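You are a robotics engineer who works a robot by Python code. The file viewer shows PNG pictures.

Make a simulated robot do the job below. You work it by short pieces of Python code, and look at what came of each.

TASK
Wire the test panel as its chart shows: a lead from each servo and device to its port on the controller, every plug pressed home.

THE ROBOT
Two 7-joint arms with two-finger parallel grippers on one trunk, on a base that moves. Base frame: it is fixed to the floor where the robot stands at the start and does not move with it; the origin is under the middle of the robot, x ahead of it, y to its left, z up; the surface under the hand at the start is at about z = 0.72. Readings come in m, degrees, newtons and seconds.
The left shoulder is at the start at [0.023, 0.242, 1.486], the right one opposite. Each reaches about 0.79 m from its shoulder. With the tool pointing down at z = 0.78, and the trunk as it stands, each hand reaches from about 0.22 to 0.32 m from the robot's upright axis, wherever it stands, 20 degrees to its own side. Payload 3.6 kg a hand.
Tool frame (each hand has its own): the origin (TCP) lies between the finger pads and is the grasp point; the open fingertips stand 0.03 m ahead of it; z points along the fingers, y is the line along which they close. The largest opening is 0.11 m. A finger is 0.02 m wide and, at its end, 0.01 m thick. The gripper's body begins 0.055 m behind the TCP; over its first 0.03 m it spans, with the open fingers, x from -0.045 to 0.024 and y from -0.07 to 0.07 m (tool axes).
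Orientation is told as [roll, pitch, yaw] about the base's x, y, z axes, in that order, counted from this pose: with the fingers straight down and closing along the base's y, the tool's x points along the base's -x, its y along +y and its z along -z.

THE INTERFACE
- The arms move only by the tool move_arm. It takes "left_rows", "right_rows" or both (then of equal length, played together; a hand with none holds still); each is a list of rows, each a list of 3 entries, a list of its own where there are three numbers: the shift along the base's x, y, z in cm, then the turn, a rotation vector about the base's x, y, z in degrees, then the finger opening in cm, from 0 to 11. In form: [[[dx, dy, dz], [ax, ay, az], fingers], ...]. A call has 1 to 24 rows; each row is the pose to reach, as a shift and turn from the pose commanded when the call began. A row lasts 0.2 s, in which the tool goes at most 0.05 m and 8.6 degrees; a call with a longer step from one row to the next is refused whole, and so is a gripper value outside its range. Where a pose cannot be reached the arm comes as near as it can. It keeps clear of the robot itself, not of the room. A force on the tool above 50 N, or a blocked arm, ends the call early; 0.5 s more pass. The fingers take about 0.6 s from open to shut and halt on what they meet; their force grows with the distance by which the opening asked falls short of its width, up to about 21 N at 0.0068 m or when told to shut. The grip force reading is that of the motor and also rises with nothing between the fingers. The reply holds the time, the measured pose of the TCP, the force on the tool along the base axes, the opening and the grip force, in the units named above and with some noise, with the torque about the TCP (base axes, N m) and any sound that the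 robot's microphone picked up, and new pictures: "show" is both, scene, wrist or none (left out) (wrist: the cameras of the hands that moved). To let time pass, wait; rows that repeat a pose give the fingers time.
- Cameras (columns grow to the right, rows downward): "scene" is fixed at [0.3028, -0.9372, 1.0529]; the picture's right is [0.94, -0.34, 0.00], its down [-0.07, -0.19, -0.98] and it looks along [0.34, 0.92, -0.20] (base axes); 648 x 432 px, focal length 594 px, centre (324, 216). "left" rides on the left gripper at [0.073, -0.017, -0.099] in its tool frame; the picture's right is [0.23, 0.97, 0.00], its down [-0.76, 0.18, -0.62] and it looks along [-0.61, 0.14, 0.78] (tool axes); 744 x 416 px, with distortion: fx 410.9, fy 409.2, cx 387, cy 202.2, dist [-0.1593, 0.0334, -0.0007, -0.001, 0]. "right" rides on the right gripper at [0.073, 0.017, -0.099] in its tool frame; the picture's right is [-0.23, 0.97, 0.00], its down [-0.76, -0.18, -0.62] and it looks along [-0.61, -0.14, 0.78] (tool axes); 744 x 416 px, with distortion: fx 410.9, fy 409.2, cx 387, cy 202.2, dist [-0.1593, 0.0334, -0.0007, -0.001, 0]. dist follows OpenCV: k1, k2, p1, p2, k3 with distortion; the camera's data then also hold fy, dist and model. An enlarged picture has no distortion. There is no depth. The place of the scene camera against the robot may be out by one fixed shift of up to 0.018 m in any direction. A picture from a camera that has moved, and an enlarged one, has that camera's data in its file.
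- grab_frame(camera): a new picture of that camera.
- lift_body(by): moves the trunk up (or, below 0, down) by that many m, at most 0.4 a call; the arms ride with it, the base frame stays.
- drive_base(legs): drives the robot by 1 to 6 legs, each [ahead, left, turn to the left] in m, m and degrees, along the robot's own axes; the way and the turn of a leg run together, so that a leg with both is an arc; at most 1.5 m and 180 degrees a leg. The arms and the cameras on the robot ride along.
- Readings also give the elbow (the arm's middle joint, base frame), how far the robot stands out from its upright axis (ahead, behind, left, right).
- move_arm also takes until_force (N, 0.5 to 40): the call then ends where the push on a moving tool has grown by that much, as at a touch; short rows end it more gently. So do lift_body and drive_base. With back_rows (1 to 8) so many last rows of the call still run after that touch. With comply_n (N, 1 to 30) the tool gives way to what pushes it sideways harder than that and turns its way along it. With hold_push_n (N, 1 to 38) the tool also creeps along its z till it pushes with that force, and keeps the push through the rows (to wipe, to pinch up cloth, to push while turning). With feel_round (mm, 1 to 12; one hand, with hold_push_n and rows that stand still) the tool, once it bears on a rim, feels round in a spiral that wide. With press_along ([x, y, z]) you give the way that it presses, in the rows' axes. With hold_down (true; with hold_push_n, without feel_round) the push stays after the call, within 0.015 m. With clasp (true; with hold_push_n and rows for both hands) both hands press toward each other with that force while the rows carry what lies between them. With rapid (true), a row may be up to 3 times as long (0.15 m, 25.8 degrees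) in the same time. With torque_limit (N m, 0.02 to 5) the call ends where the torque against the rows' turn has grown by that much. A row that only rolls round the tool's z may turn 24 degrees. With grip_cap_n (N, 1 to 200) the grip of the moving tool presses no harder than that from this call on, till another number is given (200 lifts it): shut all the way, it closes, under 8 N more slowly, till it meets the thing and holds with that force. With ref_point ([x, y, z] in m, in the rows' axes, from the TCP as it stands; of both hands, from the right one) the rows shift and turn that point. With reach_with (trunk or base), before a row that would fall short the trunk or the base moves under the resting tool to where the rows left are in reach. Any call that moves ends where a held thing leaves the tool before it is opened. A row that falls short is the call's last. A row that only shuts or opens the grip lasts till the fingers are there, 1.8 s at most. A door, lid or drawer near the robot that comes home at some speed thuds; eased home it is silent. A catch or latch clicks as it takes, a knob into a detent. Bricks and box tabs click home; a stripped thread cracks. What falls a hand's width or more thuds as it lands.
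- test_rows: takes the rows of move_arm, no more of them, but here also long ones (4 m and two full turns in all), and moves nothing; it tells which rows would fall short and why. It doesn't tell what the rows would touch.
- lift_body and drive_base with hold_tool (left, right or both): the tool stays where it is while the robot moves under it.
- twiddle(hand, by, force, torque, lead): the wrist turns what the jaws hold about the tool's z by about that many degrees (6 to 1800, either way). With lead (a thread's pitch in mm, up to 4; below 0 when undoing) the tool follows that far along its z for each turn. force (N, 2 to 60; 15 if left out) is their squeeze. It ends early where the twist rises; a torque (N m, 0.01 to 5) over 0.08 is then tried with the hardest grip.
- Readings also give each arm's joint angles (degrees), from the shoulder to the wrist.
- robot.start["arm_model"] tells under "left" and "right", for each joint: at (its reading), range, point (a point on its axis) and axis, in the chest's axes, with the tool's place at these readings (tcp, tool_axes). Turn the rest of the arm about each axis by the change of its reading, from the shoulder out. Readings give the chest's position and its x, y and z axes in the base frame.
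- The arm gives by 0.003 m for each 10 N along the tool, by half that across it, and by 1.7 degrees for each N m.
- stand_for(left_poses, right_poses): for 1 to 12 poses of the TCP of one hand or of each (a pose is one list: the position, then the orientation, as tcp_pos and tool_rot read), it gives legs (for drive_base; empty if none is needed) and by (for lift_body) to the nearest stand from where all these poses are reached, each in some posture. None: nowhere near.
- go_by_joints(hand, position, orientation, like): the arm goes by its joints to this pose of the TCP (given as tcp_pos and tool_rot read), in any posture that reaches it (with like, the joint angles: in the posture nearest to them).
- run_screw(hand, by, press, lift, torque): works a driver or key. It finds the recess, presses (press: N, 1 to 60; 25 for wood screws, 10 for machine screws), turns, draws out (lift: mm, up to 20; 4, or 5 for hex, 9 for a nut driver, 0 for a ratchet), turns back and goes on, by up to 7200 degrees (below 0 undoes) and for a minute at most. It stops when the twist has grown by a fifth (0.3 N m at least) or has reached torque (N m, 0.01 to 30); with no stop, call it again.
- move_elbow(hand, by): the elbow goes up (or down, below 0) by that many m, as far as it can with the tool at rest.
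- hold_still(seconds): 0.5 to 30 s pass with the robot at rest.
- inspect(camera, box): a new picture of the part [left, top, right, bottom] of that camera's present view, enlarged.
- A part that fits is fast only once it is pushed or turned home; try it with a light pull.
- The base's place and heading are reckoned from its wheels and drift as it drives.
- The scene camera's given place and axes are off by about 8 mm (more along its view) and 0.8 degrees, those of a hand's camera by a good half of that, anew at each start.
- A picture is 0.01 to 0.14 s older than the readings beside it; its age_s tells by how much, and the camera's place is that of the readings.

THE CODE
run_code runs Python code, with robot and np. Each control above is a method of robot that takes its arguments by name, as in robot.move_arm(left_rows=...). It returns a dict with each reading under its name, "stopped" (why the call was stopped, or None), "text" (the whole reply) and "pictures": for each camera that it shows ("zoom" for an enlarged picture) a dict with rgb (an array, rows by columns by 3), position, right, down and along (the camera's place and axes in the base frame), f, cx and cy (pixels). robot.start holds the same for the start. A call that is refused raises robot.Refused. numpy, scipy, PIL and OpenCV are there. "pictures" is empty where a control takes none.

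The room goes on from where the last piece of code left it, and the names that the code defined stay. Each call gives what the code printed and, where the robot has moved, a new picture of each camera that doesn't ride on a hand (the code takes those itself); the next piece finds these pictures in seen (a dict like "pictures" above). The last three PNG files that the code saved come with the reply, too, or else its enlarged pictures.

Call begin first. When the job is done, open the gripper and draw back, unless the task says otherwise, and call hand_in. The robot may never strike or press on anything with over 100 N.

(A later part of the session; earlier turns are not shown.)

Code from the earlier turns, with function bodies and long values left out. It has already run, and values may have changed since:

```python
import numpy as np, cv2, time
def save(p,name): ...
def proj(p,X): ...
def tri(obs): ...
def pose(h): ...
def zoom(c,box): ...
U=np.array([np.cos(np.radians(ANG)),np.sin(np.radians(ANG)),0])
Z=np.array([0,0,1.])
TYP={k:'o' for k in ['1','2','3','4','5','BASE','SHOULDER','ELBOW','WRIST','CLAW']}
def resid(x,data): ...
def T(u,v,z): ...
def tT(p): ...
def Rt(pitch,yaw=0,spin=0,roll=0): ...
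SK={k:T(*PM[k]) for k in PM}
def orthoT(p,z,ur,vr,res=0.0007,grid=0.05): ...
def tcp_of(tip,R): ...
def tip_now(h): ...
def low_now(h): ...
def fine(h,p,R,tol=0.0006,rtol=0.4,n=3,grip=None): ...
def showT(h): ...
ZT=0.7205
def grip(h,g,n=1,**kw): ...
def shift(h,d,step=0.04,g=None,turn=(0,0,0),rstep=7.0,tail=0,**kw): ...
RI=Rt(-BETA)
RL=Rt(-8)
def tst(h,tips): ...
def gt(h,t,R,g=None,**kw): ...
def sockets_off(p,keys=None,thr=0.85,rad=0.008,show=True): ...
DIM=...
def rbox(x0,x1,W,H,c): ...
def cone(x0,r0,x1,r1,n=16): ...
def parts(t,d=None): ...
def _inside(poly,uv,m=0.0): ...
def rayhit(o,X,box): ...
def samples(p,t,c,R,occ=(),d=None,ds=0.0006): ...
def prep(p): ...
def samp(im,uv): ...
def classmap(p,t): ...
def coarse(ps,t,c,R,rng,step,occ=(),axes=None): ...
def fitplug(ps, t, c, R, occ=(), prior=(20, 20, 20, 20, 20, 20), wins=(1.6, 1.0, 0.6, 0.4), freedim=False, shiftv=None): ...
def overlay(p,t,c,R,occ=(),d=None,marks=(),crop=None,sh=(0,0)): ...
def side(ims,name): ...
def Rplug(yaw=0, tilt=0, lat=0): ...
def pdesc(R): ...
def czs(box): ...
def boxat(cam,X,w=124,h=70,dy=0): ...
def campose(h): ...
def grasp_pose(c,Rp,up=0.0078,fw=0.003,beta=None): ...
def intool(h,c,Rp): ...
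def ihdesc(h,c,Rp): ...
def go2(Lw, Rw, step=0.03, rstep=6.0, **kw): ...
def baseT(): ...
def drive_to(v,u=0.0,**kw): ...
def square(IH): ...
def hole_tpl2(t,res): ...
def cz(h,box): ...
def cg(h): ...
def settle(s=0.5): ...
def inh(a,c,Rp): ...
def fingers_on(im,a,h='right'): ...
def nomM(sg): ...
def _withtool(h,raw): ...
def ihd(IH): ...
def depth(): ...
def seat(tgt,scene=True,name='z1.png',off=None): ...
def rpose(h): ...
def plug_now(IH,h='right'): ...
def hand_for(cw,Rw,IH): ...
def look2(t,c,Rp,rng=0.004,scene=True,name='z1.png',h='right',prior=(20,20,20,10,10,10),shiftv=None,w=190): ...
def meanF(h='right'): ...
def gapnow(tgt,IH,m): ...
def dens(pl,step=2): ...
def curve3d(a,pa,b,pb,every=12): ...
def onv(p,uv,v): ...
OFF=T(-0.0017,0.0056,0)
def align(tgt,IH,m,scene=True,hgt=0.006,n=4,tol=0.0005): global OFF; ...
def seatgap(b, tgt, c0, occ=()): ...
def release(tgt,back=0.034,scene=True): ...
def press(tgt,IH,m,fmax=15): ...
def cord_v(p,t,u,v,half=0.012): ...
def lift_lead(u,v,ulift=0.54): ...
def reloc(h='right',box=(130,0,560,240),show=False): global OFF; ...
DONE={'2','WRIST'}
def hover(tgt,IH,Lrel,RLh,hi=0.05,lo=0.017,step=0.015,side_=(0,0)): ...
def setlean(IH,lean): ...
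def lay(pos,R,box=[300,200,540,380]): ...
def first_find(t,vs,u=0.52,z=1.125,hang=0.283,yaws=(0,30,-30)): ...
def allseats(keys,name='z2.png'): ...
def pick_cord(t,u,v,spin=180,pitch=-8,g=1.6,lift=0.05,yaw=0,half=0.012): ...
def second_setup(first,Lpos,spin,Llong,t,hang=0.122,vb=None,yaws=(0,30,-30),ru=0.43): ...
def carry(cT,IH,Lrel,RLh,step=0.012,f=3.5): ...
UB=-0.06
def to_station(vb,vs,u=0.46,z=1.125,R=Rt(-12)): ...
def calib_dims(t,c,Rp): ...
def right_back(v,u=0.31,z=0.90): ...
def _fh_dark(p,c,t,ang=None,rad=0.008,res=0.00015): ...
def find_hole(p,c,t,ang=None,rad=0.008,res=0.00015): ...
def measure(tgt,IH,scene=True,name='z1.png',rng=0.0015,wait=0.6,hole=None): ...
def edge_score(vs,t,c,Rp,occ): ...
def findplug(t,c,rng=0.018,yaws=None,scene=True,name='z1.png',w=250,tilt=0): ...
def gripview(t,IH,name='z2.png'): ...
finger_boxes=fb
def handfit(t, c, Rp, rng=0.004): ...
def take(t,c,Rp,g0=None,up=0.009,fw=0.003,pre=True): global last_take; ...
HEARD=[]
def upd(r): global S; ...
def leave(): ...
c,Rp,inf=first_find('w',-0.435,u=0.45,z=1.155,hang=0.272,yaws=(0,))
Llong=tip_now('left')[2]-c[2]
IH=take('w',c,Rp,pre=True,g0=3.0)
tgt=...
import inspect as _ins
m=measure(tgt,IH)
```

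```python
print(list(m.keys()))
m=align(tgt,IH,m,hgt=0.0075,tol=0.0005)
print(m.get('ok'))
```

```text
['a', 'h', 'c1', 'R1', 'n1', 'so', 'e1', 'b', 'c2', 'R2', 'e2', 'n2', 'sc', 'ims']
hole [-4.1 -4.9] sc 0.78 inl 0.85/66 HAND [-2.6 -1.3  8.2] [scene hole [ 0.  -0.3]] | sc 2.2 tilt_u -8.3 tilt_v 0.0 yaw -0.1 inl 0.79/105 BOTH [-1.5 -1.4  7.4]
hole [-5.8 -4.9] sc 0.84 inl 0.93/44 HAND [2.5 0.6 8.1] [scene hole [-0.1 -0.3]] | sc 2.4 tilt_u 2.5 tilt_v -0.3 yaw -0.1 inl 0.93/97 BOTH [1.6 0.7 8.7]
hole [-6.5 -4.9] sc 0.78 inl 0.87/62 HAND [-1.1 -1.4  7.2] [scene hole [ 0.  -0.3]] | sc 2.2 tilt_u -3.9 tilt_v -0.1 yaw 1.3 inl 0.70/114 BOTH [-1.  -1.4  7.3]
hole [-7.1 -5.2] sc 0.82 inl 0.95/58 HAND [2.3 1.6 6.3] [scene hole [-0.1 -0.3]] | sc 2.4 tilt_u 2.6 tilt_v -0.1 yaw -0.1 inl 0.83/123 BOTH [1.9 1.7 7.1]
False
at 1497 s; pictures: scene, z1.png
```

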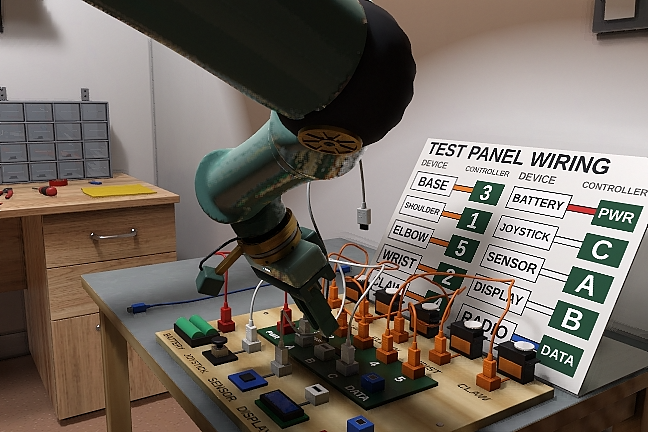

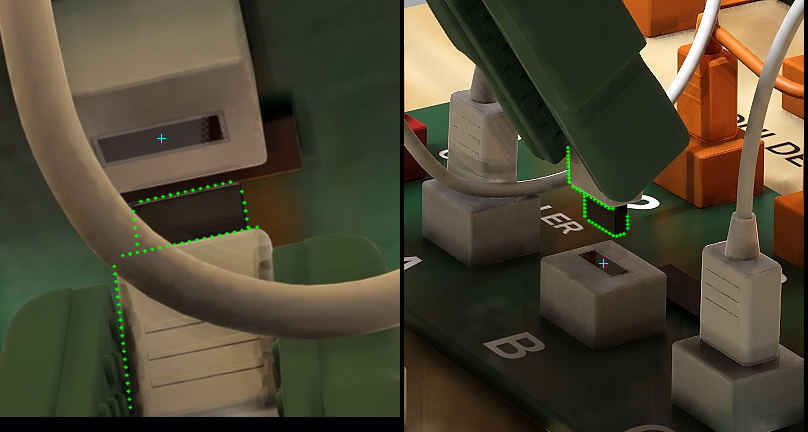

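```python
for i in range(4):
    e=m['e2']
    if np.hypot(e[0],e[1])<0.0005: break
    p0,_=pose('right')
    shift('right',T(-0.45*e[0],-0.45*e[1],0.5*(0.007-e[2])))
    m=measure(tgt,IH,name=None)
    p1,_=pose('right'); print('moved',np.round(tT(p1-p0)*1e3,1))
side(m['ims'],'z1.png')
```

```text
hole [-4.9 -6.1] sc 0.81 inl 0.89/61 HAND [-1.5  2.4  7.5] [scene hole [ 0.  -0.3]] | sc 2.4 tilt_u -1.8 tilt_v -1.1 yaw -0.1 inl 0.74/112 BOTH [1.  1.6 6.1]
moved [-0.6 -2.  -0.7]
hole [-6.2 -4.4] sc 0.81 inl 0.91/47 HAND [0.8 0.2 7.2] [scene hole [-0.1 -0.3]] | sc 2.3 tilt_u 0.5 tilt_v -0.4 yaw -0.2 inl 0.82/116 BOTH [-0.3  0.3  8.1]
moved [-1.   0.3  1.4]
at 1500 s; pictures: scene, z1.png
```

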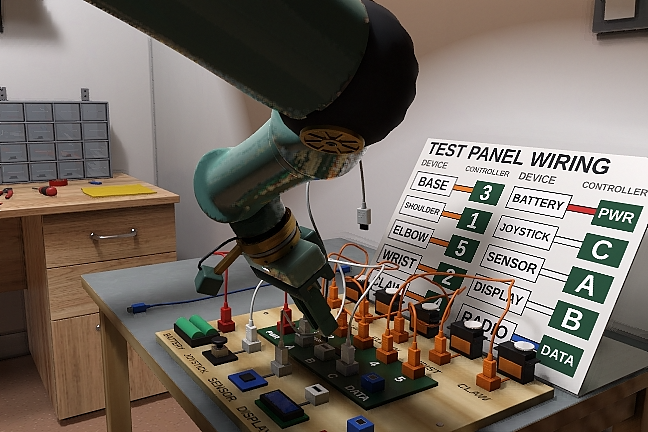

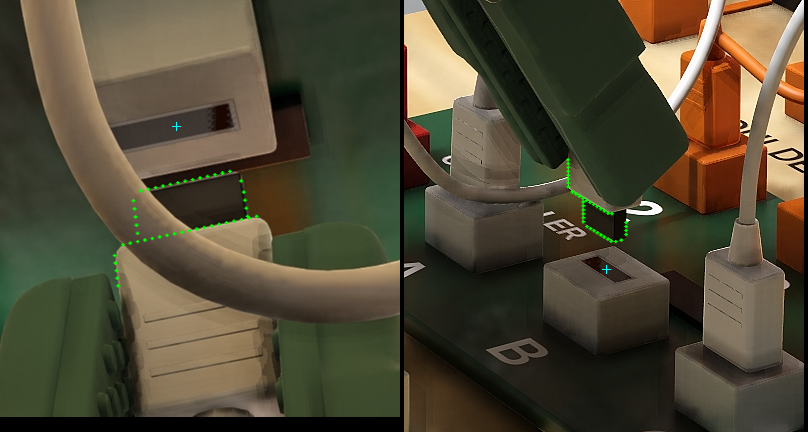

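```python
n0=len(HEARD); res=press(tgt,IH,m)
print(HEARD[n0:], res if res is False else res[:2])
if res is not False: save(res[2],'z2.png')
czs(boxat('scene',SK[tgt]+0.008*Z,108,72)) if False else None
b=zoom('scene',boxat('scene',SK[tgt]+OFF+0.008*Z,108,72)); save(b,'z3.png')
```

```text
push: gap 3.3 F [-0.  -1.7  6.2] ; <<heard snap>> gap -1.7 F [-1.4 -1.8 11.8]; gap -1.7 F [-2.  -1.8 13.6]; 
[(1504.6, 'snap')] (np.float64(-1.6903897330384456), array([-1.9714, -1.7822, 13.64  ]))
at 1506 s; pictures: scene, z2.png, z3.png
```

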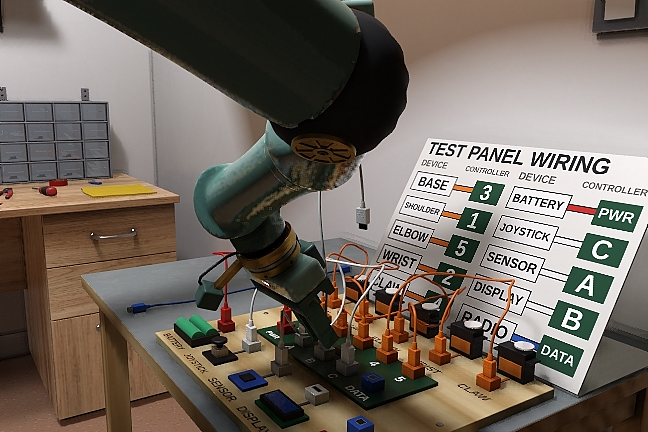

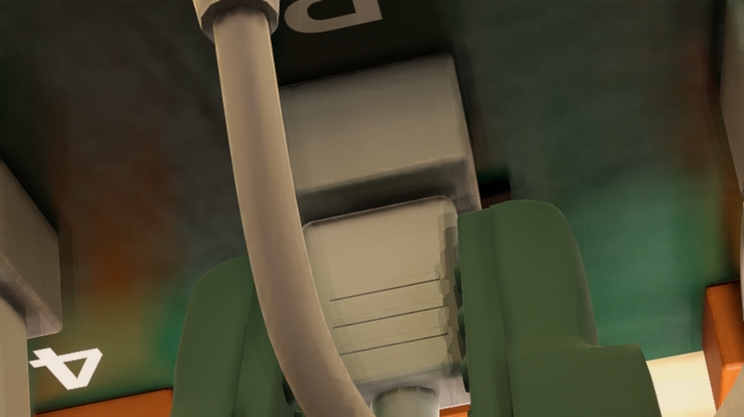

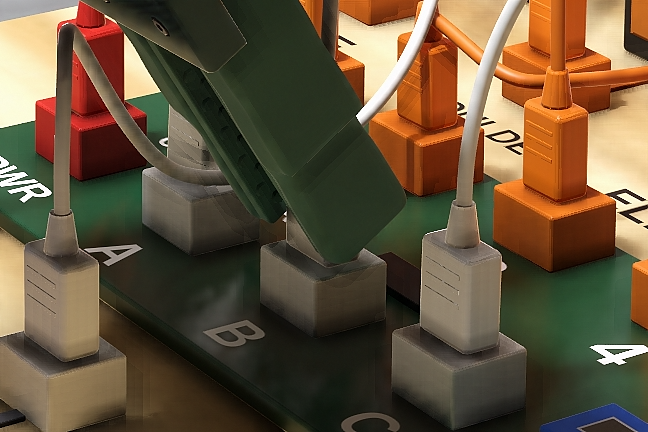

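```python
shift('right',[0,0,0.004]); grip('right',DIM[TYP[tgt]][1]/10+0.8)
p,R=pose('right'); r=shift('right',-0.034*R[:,2]-0.004*U+0.004*Z,step=0.004,until_force=3); print(r['stopped']); settle()
vs=seat(tgt,True)
print('seat',np.round(seatgap(vs[1],tgt,SK[tgt]+OFF,finger_boxes('right')),2))
DONE.add(tgt)
```

```text
None
seat [ 0.95 -0.  ]
at 1511 s; pictures: scene, z1.png
```

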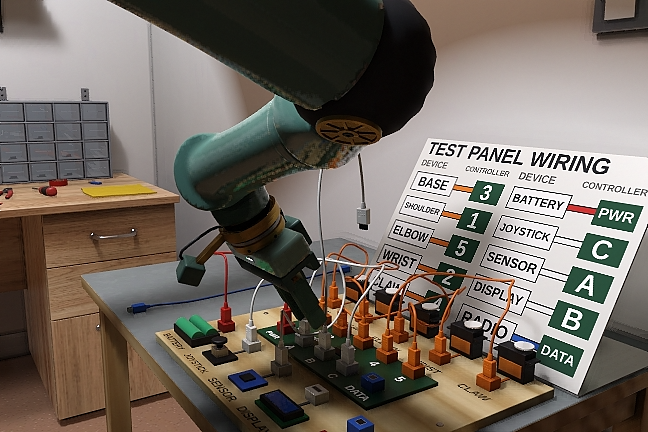

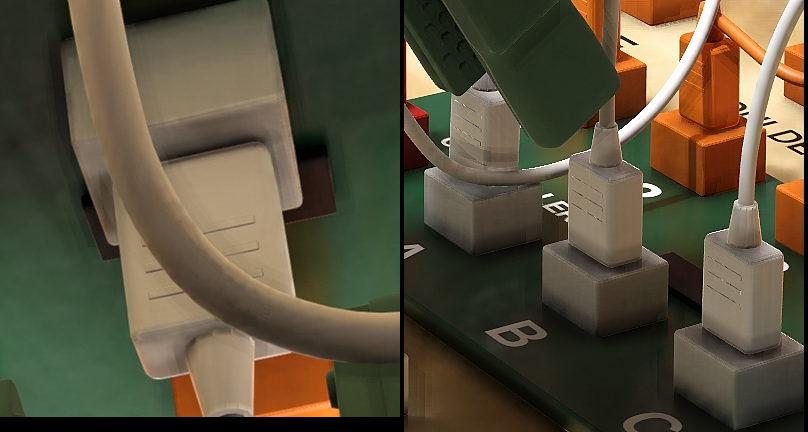

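```python
print(Llong)
c,Rp,inf=second_setup('B',(0.46,-0.445,0.995),-170,Llong,'w',hang=0.13,ru=0.36,yaws=(10,))
print(None if c is None else (np.round(tT(c),4),pdesc(Rp),inf.get('es')))
```

```text
0.27446655835964784
left tipT [ 0.459  -0.4465  0.995 ] rpyT [   1.3    7.8 -169.6] F [-0.2, -0.5, 0.3] gap 0.0023 q [100, 13, -88, 87, 120, -110, -60] elb [ 0.33 -0.18  1.2 ]
plug [ 0.4256 -0.4586  0.8681] tilt_u -0.5 tilt_v -1.9 yaw 22.2 edges [0.89 0.99] inl 0.83 n 303 scene moved [-0.1 -0.  -0.2]
(array([ 0.4256, -0.4586,  0.8681]), 'tilt_u -0.5 tilt_v -1.9 yaw 22.2', array([0.8869, 0.9937], dtype=float32))
at 1531 s; pictures: scene, z2.png
```

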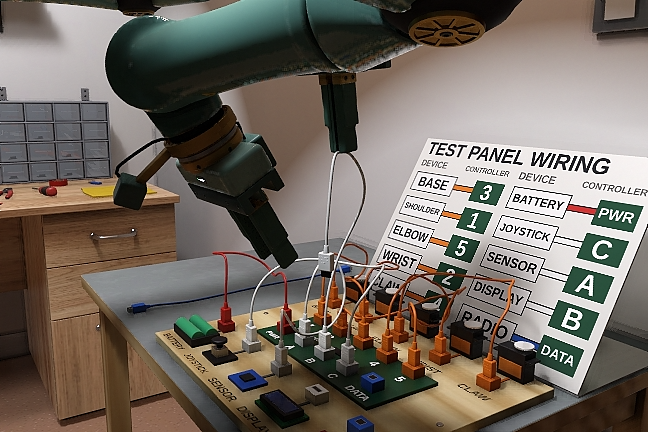

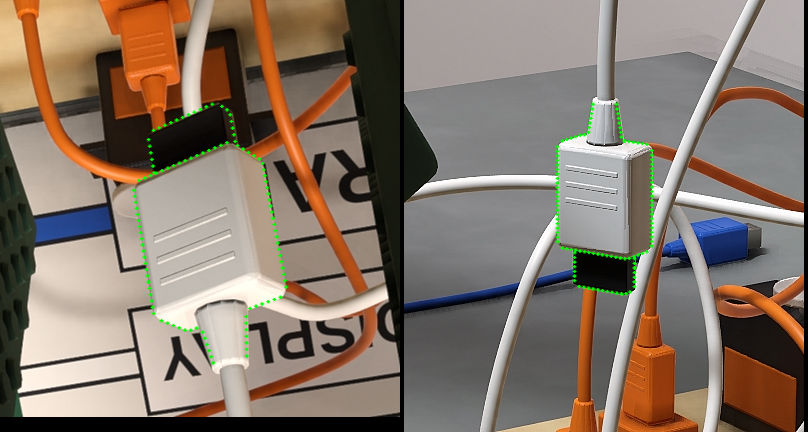

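```python
Lshort=tip_now('left')[2]-c[2]; print('Lshort',Lshort)
IH=take('w',c,Rp,g0=3.0)
print(IH)
```

```text
Lshort 0.1273087602011167
before shutting: move [-1.3  1.2 -0.9] edges 0.99
held: fingertip (up,w,fw) [ 8.1 -0.1  3.4] lean 32.2 side 0.0 twist 0.0 edges 0.91 gap 0.015
(array([0.0072, 0.0001, 0.0051]), array([[ 0.5322,  0.    , -0.8466],
       [ 0.    ,  1.    ,  0.    ],
       [ 0.8466,  0.    ,  0.5322]]))
at 1536 s; pictures: scene, z2.png
```

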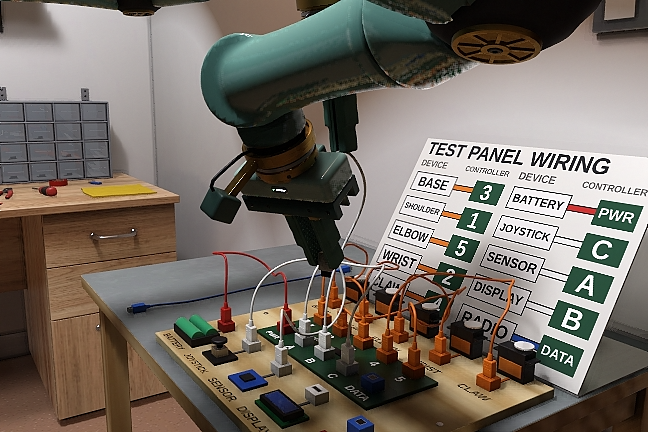

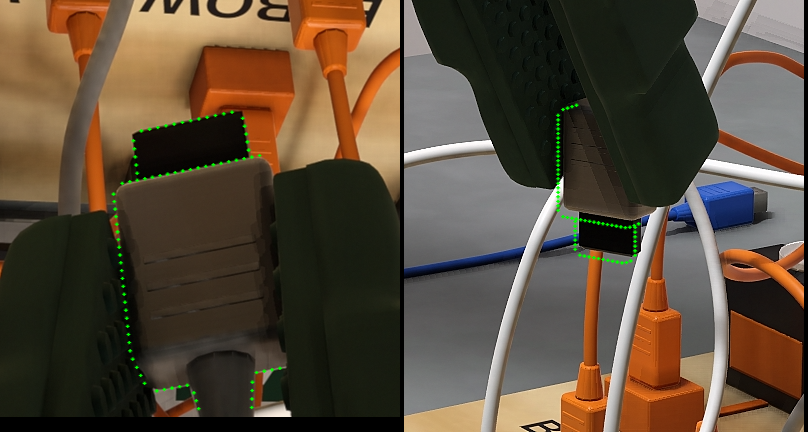

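```python
tgt='DISPLAY'
ok=hover(tgt,IH,(0.042,0.025,Lshort-0.012),Rt(-10,0,-130),hi=0.08,lo=0.018); print(ok)
showT('left'); showT('right')
if ok: m=measure(tgt,IH)
```

```text
True
left tipT [ 0.4422 -0.4572  0.8656] rpyT [   7.9    6.3 -129.4] F [0.1, 0.2, -0.1] gap 0.0023 q [90, 11, -98, 88, 99, -93, -21] elb [ 0.32 -0.18  1.14]
right tipT [ 0.4053 -0.4817  0.773 ] rpyT [ -0.  -32.1   0.2] F [-0.6, 0.8, -0.5] gap 0.015 q [73, 16, -107, 102, 56, -94, 130] elb [ 0.28 -0.76  1.05]
hole [-8.6 -4.1] sc 0.94 inl 1.00/62 HAND [ 3.7 -2.5  9.6] [scene hole [0.2 0.2]] | sc 2.3 tilt_u 3.1 tilt_v 0.3 yaw 0.0 inl 0.88/104 BOTH [ 2.  -2.1 11.1]
at 1543 s; pictures: scene, z1.png
```

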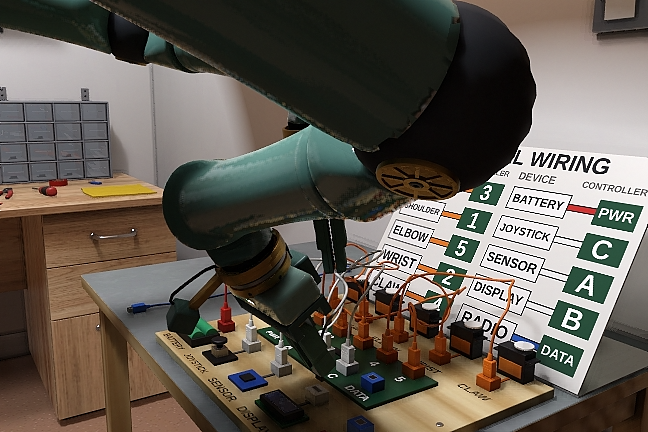

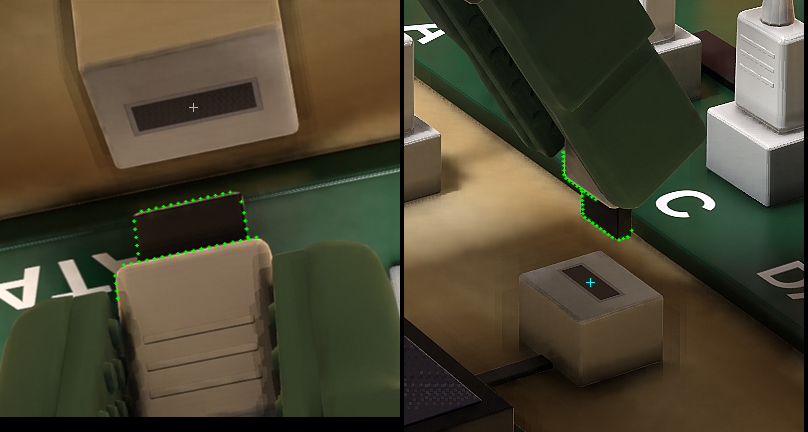

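```python
def align2(tgt,IH,m,hgt=0.007,n=6,tol=0.0005):
    global OFF
    for i in range(n):
        e=m['e2']
        if m['h'] is None or m['h'][1]<0.72: print('hole not sure'); m['ok']=False; break
        OFF=m['so']; d=np.hypot(e[0],e[1])
        if d<tol and e[2]<0.009: m['ok']=True; break
        if d>0.01: print('too far off',e); m['ok']=False; break
        k=0.85 if d>0.002 else 0.6
        shift('right',T(-k*e[0],-k*e[1],0.8*(hgt-e[2])))
        m=measure(tgt,IH,name=None); m['ok']=np.hypot(*m['e2'][:2])<0.0008
    side(m['ims'],'z1.png')
    return m
m=align2(tgt,IH,m); print(m['ok'])
```

```text
hole [-8.8 -5.9] sc 0.90 inl 0.95/58 HAND [ 2.1 -0.4  6.9] [scene hole [0.2 0.2]] | sc 2.5 tilt_u 3.1 tilt_v -0.0 yaw 0.0 inl 0.80/128 BOTH [ 1.2 -0.1  7.5]
hole [-7.3 -4.7] sc 0.92 inl 0.95/58 HAND [-0.9  0.   7.2] [scene hole [0.2 0.2]] | sc 2.5 tilt_u 2.5 tilt_v -0.0 yaw 0.0 inl 0.89/108 BOTH [-0.7  0.   7. ]
hole [-8.  -3.5] sc 0.91 inl 0.91/70 HAND [0.2 1.4 6.9] [scene hole [0.2 0.2]] | sc 2.8 tilt_u 2.8 tilt_v -0.0 yaw -0.0 inl 0.90/109 BOTH [0.6 1.3 6.6]
hole [-6.5 -3.4] sc 0.92 inl 0.83/76 HAND [-1.1 -0.8  8.2] [scene hole [0.2 0.2]] | sc 2.6 tilt_u 2.8 tilt_v -3.0 yaw -4.5 inl 0.85/119 BOTH [ 0.  -0.9  7.4]
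hole [-6.5 -3.4] sc 0.92 inl 0.90/79 HAND [-0.9 -0.6  8.1] [scene hole [0.2 0.2]] | sc 2.6 tilt_u 2.5 tilt_v 0.2 yaw 0.0 inl 0.86/129 BOTH [-0.1 -0.7  7.4]
hole [-6.8 -4.4] sc 0.91 inl 0.93/58 HAND [-0.8  0.8  7.5] [scene hole [0.2 0.2]] | sc 2.6 tilt_u 2.6 tilt_v -0.0 yaw 0.0 inl 0.89/109 BOTH [0.1 0.7 6.8]
True
at 1549 s; pictures: scene, z1.png
```

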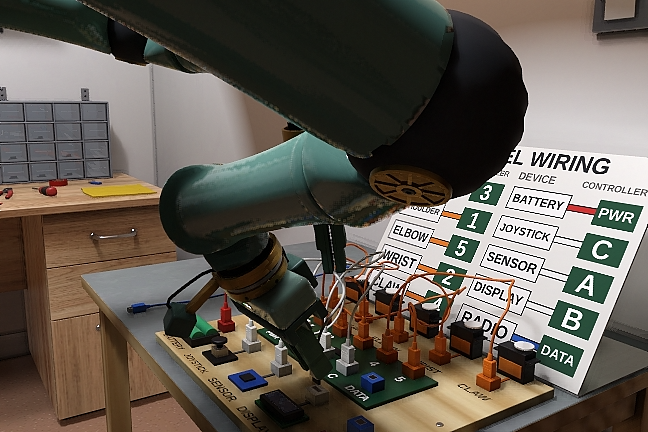

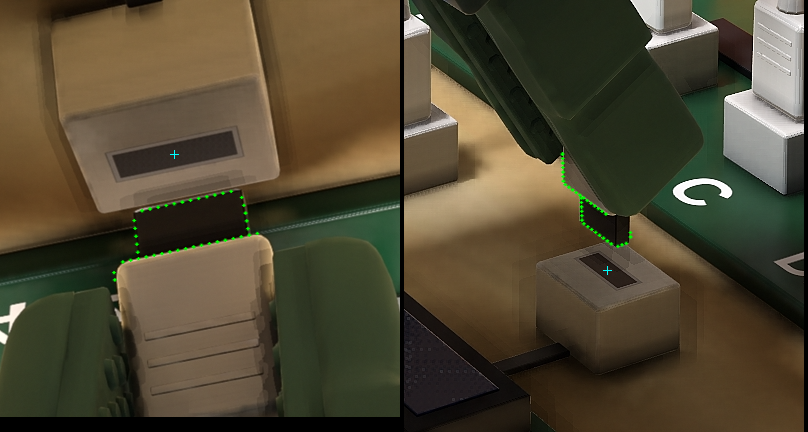

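```python
n0=len(HEARD); res=press(tgt,IH,m)
print(HEARD[n0:], res if res is False else res[:2])
if res is not False and len(HEARD)>n0:
    vs=release(tgt); DONE.add(tgt)
elif res is not False: save(res[2],'z2.png')
```

```text
push: gap 3.0 F [ 0.4 -1.6  5.4] ; <<heard snap>> gap -0.9 F [-0.3 -1.3  9.4]; gap -0.9 F [-1.9 -2.  11.7]; gap -1.1 F [-0.7 -2.6 14.2]; 
[(1554.0, 'snap')] (np.float64(-1.072001844500038), array([-0.719 , -2.6255, 14.18  ]))
seat (score, gap mm) [0.89 0.1 ]
at 1560 s; pictures: scene, z1.png
```

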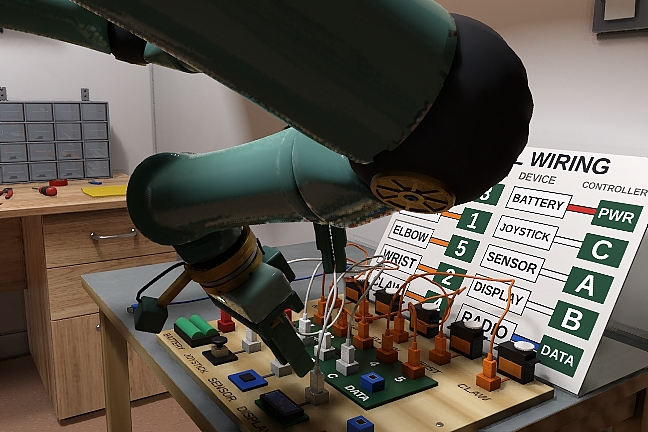

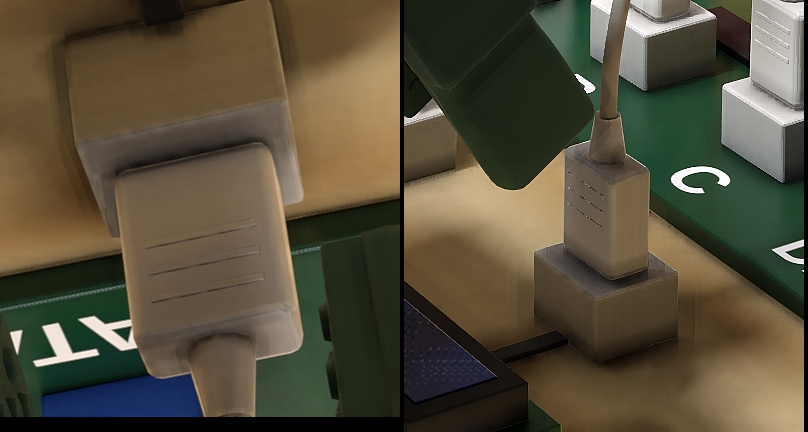

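```python
right_back(-0.50); settle(1)
save(cg('right'),'r.png'); save(czs([270,200,480,400]),'z1.png'); save(cg('left'),'l.png')
```

```text
at 1565 s; pictures: scene, r.png, z1.png, l.png
```

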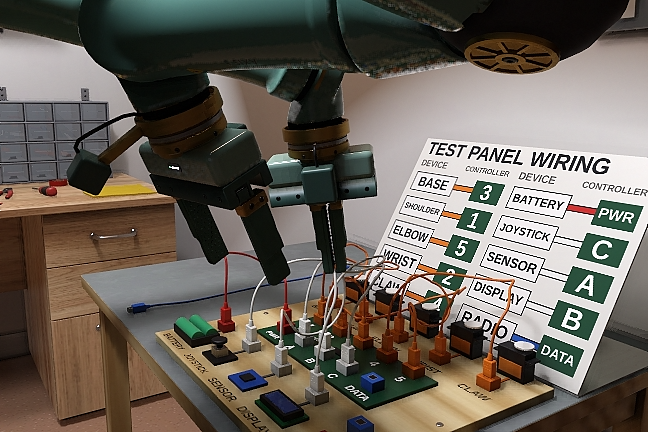

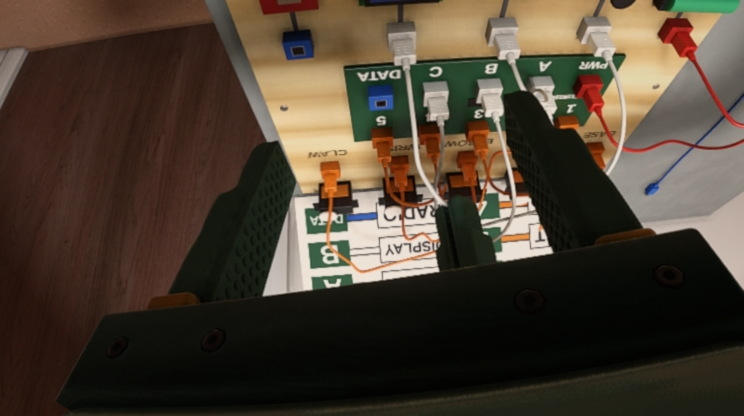

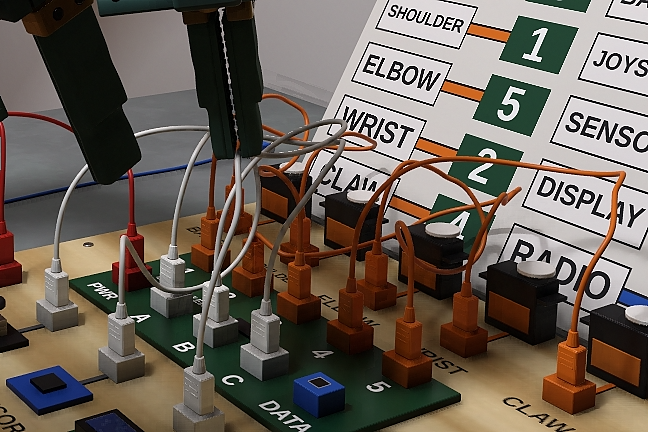

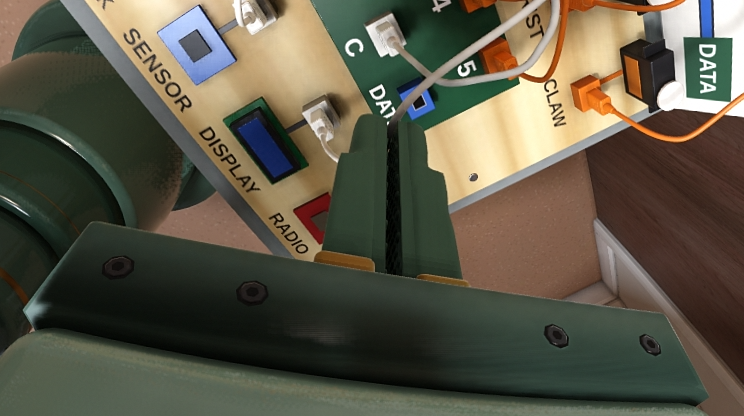

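```python
lay((0.455,-0.432,0.85),Rt(-10,0,-130),[270,200,480,400]); save(cg('left'),'l.png')
```

```text
left tipT [ 0.4479 -0.4356  0.8488] rpyT [   7.3    6.9 -129.6] F [0.4, -0.6, -0.1] gap 0.0023 q [88, 14, -99, 88, 97, -92, -24] elb [ 0.32 -0.17  1.13]
at 1571 s; pictures: scene, r.png, z1.png, l.png
```

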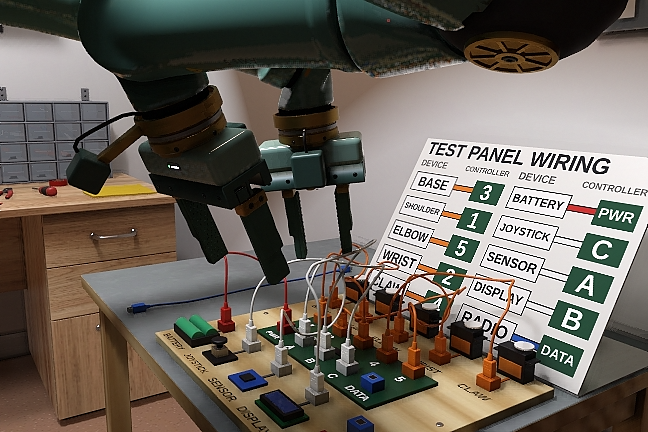

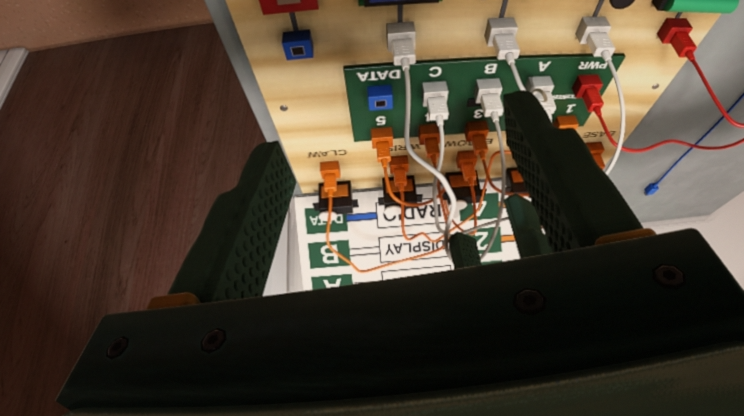

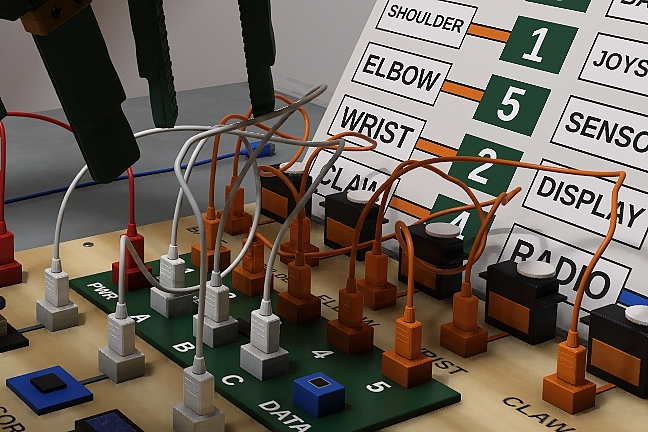

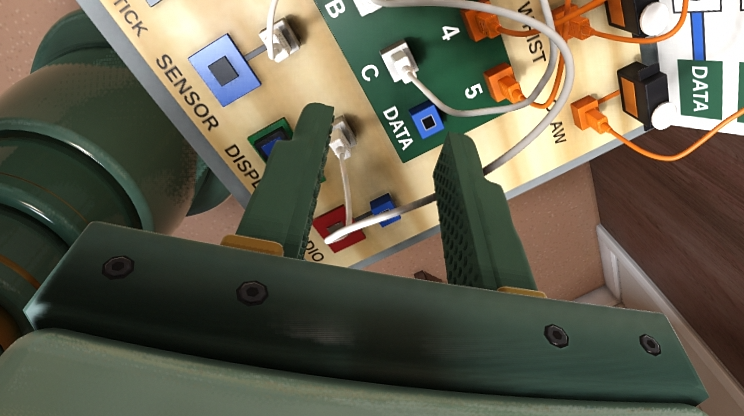

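```python
r=shift('left',T(0,0,0.025),step=0.006,until_force=2); print(r['stopped']); settle(0.5)
save(czs([270,200,480,400]),'z1.png'); save(cg('left'),'l.png')
```

```text
None
at 1573 s; pictures: scene, z1.png, l.png
```

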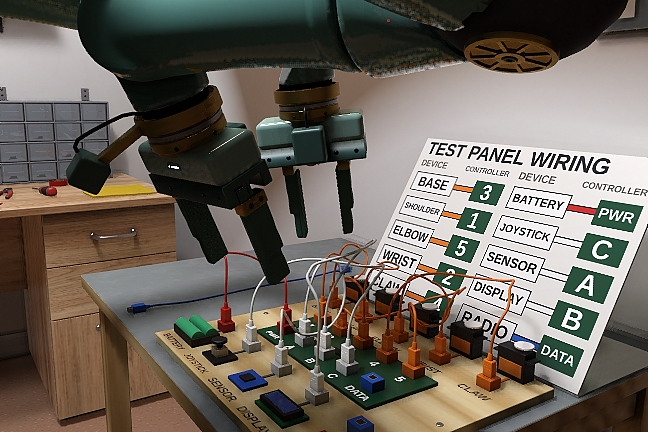

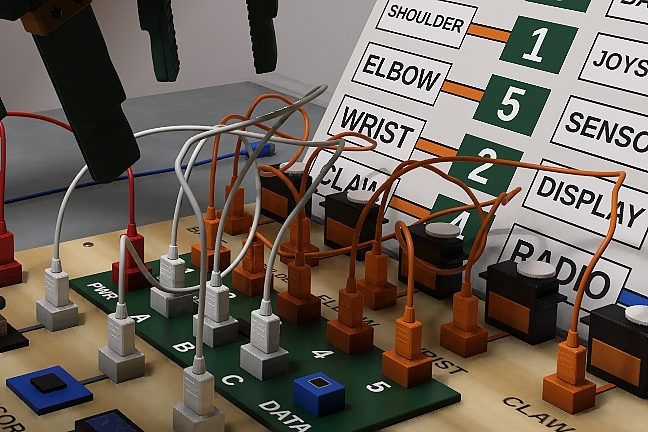

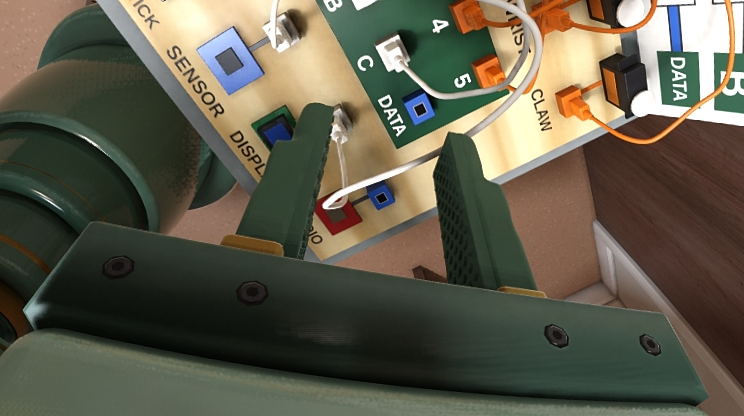

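```python
print(leave()); showT('left'); showT('right'); print(baseT())
print(DIM)
```

```text
True
left tipT [ 0.4685 -0.2505  0.9988] rpyT [  0.1   7.7 179.8] F [-0.2, 0.4, -0.4] gap 0.0304 q [97, 43, -83, 101, 120, -112, -86] elb [ 0.26 -0.02  1.19]
right tipT [ 0.3796 -0.5719  0.9976] rpyT [  0.  -31.8   0.2] F [-0.7, -0.5, 1.0] gap 0.0318 q [97, 37, -90, 135, 96, -115, 134] elb [ 0.27 -0.86  1.18]
[-0.0627 -0.4536 12.1   ]
{'o': [19.65, 12.6, 8.45, 7.25, 7.8, 4.5], 'w': [19.7, 15.8, 8.3, 7.35, 11.3, 3.7], 'r': [19.55, 11.65, 11.5, 8.3, 5.35, 5.35], 'b': [20.0, 12.6, 11.0, 7.5, 7.4, 6.5]}
at 1579 s; pictures: scene
```

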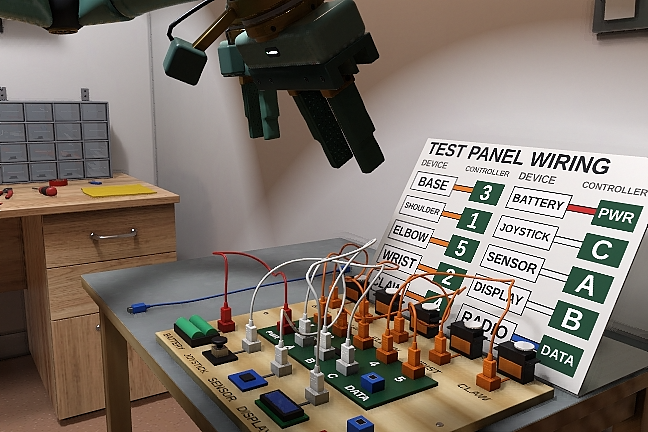

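```python
drive_to(-0.30,-0.06); drive_to(-0.30,0.0)
showT('left'); showT('right')
gt('left',(0.467,-0.07,0.93),Rt(-8,0,180),1.6); settle()
p=cg('left'); save(p,'l.png')
save(orthoT(p,ZT+0.002,(0.28,0.78),(-0.22,0.08),res=0.0007),'z1.png')
save(czs([100,230,380,350]),'z2.png')
```

```text
base [-0.0588 -0.3007 12.2   ]
base [-0.0023 -0.3019 12.    ]
left tipT [ 0.5273 -0.101   0.9992] rpyT [  0.    7.8 179.6] F [-0.6, -0.4, 0.0] gap 0.0304 q [97, 43, -83, 101, 120, -112, -86] elb [0.32 0.13 1.18]
right tipT [ 0.4385 -0.4215  0.9972] rpyT [ -0.1 -32.    0.1] F [0.3, 0.0, 0.1] gap 0.0318 q [97, 36, -90, 135, 96, -115, 134] elb [ 0.33 -0.71  1.18]
at 1584 s; pictures: scene, l.png, z1.png, z2.png
```

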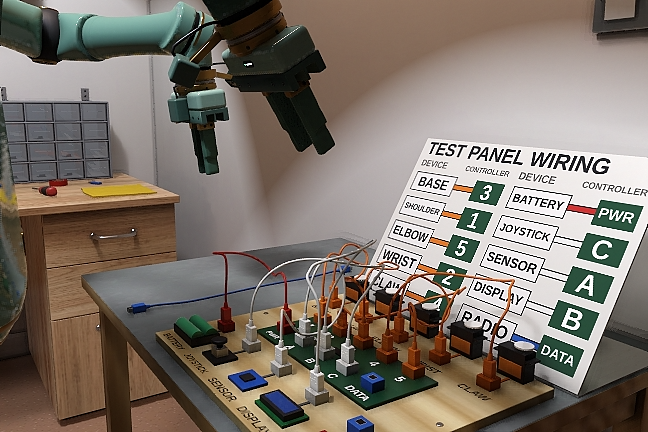

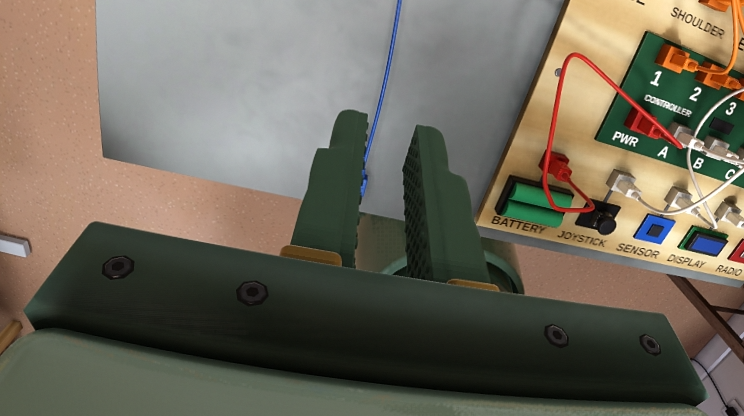

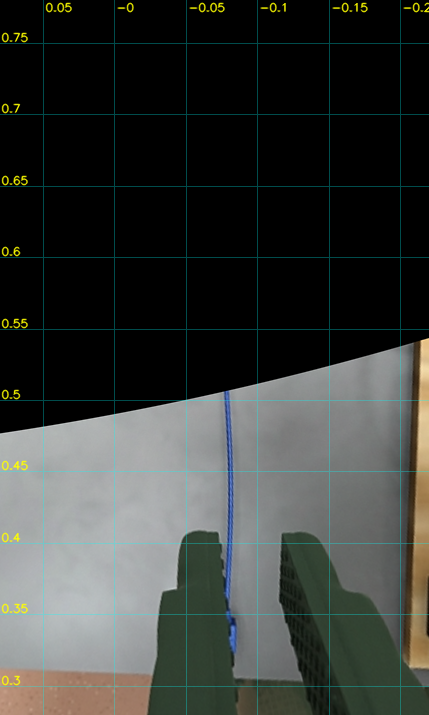

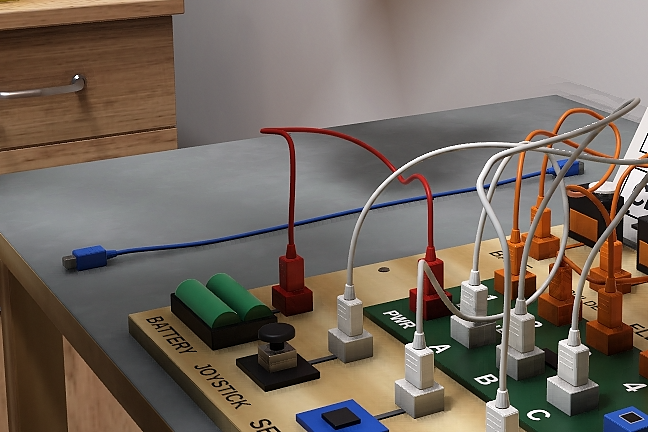

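```python
ok=pick_cord('b',0.463,-0.081); print(ok)
save(cg('left'),'l.png')
```

```text
cord at -0.0782 contrast 84 width 3.0 mm; fingertip [ 0.463  -0.0807  0.7556]
gap 0.0023 low 0.7191
gap 0.0023
True
at 1594 s; pictures: scene, l.png
```

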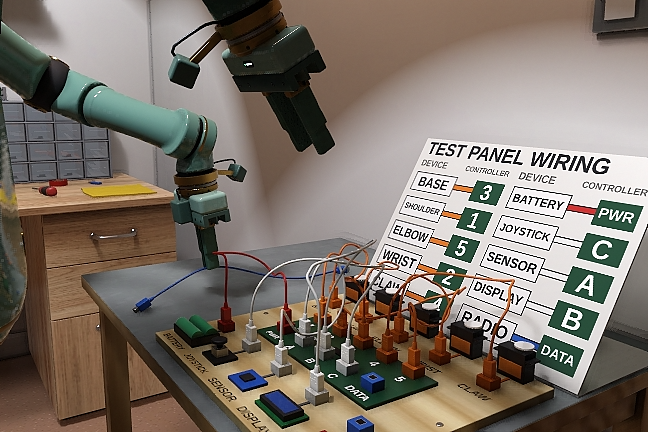

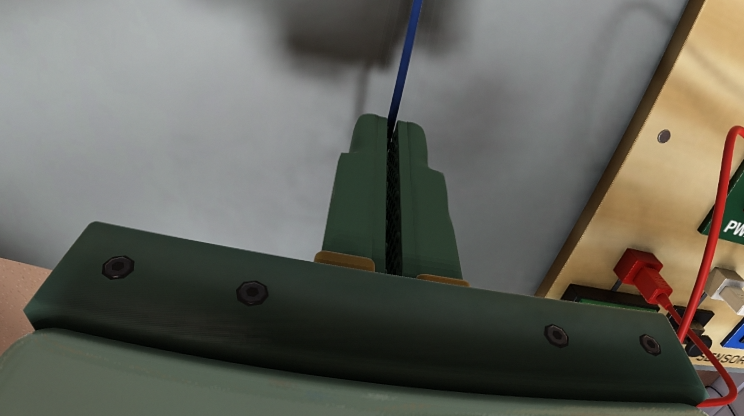

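```python
lift_lead(0.463,-0.079); settle(2); showT('left')
```

```text
left tipT [ 0.542  -0.0801  1.1142] rpyT [   0.3    8.1 -179.8] F [0.3, -0.1, -0.3] gap 0.0023 q [111, 42, -82, 92, 138, -126, -84] elb [0.32 0.13 1.25]
at 1601 s; pictures: scene
```

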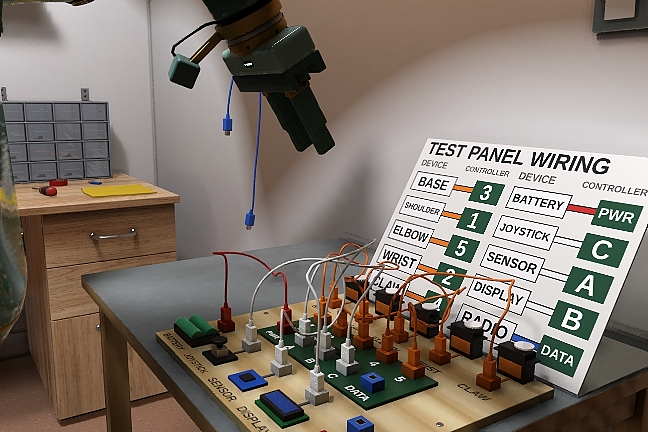

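```python
gt('left',(0.53,-0.08,1.16),pose('left')[1],step=0.02)
drive_to(baseT()[1],UB); b=baseT()
gt('left',(0.44,-0.10,1.16),Rt(-12,0,270),step=0.02,rstep=6); showT('left')
gt('left',(0.43,-0.13,1.165),Rt(-12),step=0.02,rstep=6); showT('left'); settle(2)
```

```text
base [-0.0611 -0.3047 12.    ]
left tipT [ 0.4426 -0.1009  1.1592] rpyT [ 11.9   0.1 -90.1] F [0.7, -0.4, -0.4] gap 0.0023 q [135, 43, -104, 102, 143, -109, 3] elb [0.22 0.13 1.33]
left tipT [ 0.4304 -0.1301  1.1642] rpyT [  0.1 -12.1   0.2] F [-0.1, 0.1, 0.0] gap 0.0023 q [147, 36, -119, 103, 146, -95, 87] elb [0.2  0.1  1.38]
at 1615 s; pictures: scene
```

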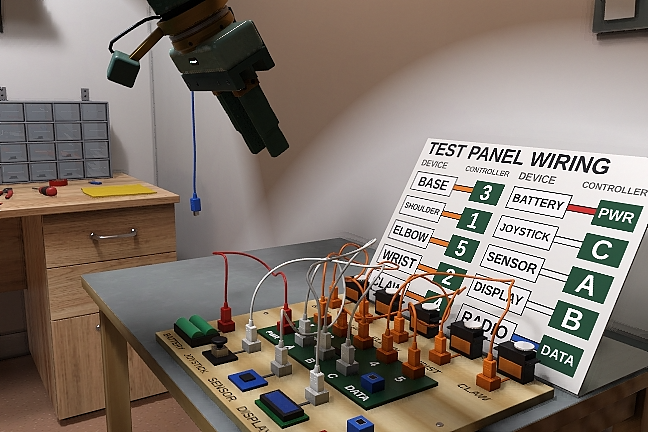

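```python
gt('right',(0.36,-0.45,0.99),RI,3.2)
gt('left',(0.43,-0.31,1.165),Rt(-12),step=0.012,rstep=6); showT('left')
drive_to(-0.52,UB); showT('left'); showT('right')
r=gt('left',(0.45,-0.53,1.15),Rt(-12),step=0.01); showT('left'); settle(2)
```

```text
left tipT [ 0.429  -0.3079  1.1633] rpyT [  0.1 -12.1   0.1] F [0.5, -0.3, 0.1] gap 0.0023 q [142, 7, -113, 85, 152, -92, 96] elb [ 0.25 -0.05  1.4 ]
base [-0.0581 -0.5101 12.    ]
left tipT [ 0.4291 -0.5172  1.1653] rpyT [ -0.2 -12.1  -0. ] F [-0.2, 1.2, -0.6] gap 0.0023 q [142, 8, -113, 85, 152, -92, 96] elb [ 0.25 -0.26  1.4 ]
right tipT [ 0.36   -0.6588  0.9919] rpyT [ -0.2 -31.9  -0.2] F [-0.3, 0.4, 0.1] gap 0.0318 q [96, 42, -91, 141, 94, -115, 135] elb [ 0.26 -0.95  1.18]
left tipT [ 0.4499 -0.531   1.1492] rpyT [ -0.1 -12.    0. ] F [0.6, 1.1, -0.2] gap 0.0023 q [139, 4, -113, 80, 150, -92, 94] elb [ 0.26 -0.28  1.39]
at 1625 s; pictures: scene
```

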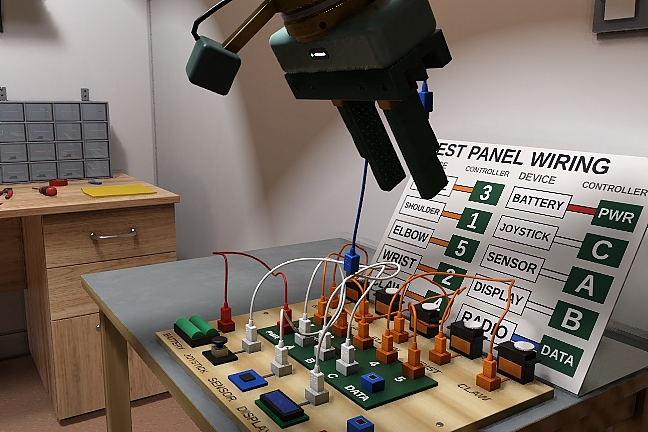

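```python
save(czs([270,220,480,400]),'z1.png'); save(cg('right'),'r.png'); save(cg('left'),'l.png')
```

```text
at 1626 s; pictures: z1.png, r.png, l.png
```

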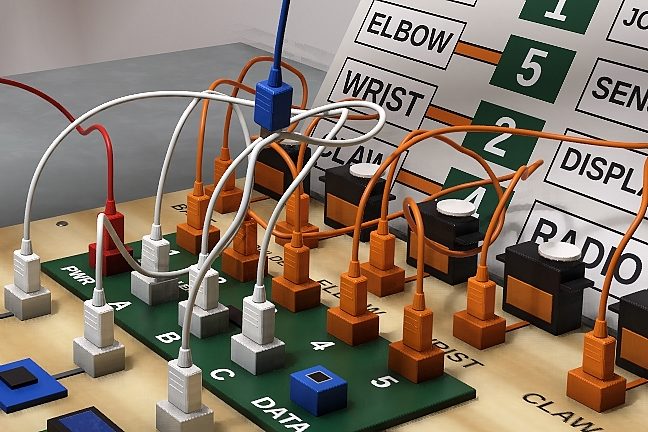

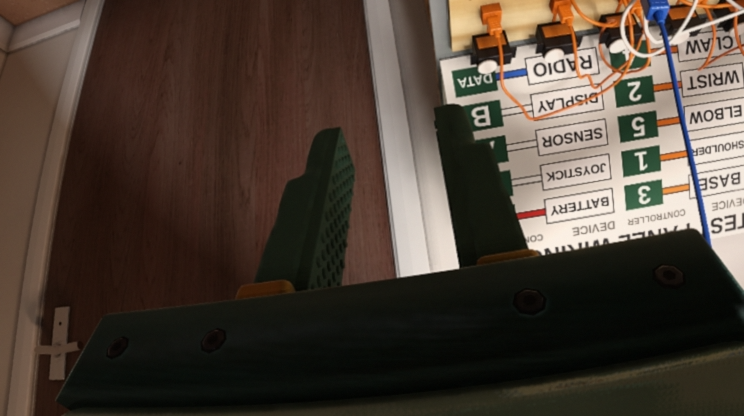

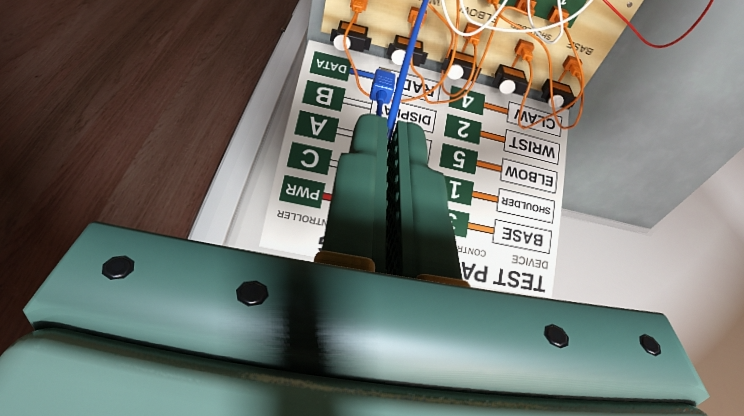

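```python
b=czs([270,220,480,400]); a=cg('right')
X,err=tri([(b,np.array([272,105.])),(a,np.array([656,8.]))]); print(tT(X),err)
print(proj(b,T(0.422,-0.531,0.869)), tT(tip_now('left')))
save(czs(boxat('scene',X,108,72)),'z1.png')
```

```text
[ 0.4419 -0.4856  0.8808] [0.000782315445602996, 0.0007823154456027286]
[299.5881 164.6732] [ 0.4493 -0.5318  1.1505]
at 1626 s; pictures: z1.png
```

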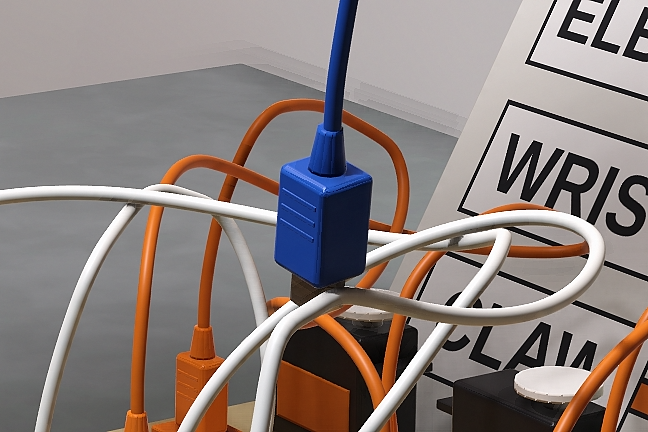

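```python
r=gt('left',(0.455,-0.49,1.165),Rt(-14),step=0.005,until_force=2.5); showT('left')
r=gt('left',(0.45,-0.49,1.195),Rt(-18),step=0.005,until_force=2.5); showT('left'); settle(2)
save(czs([290,200,440,320]),'z1.png')
```

```text
left tipT [ 0.4566 -0.49    1.1627] rpyT [  0.4 -13.6  -0.3] F [0.5, 0.2, -1.2] gap 0.0023 q [141, 11, -114, 85, 148, -93, 93] elb [ 0.25 -0.24  1.39]
left tipT [ 0.4493 -0.4894  1.1973] rpyT [ -0.3 -18.3   0.4] F [0.0, -0.2, 0.0] gap 0.0023 q [145, 12, -113, 87, 147, -92, 95] elb [ 0.24 -0.23  1.41]
at 1632 s; pictures: scene, z1.png
```

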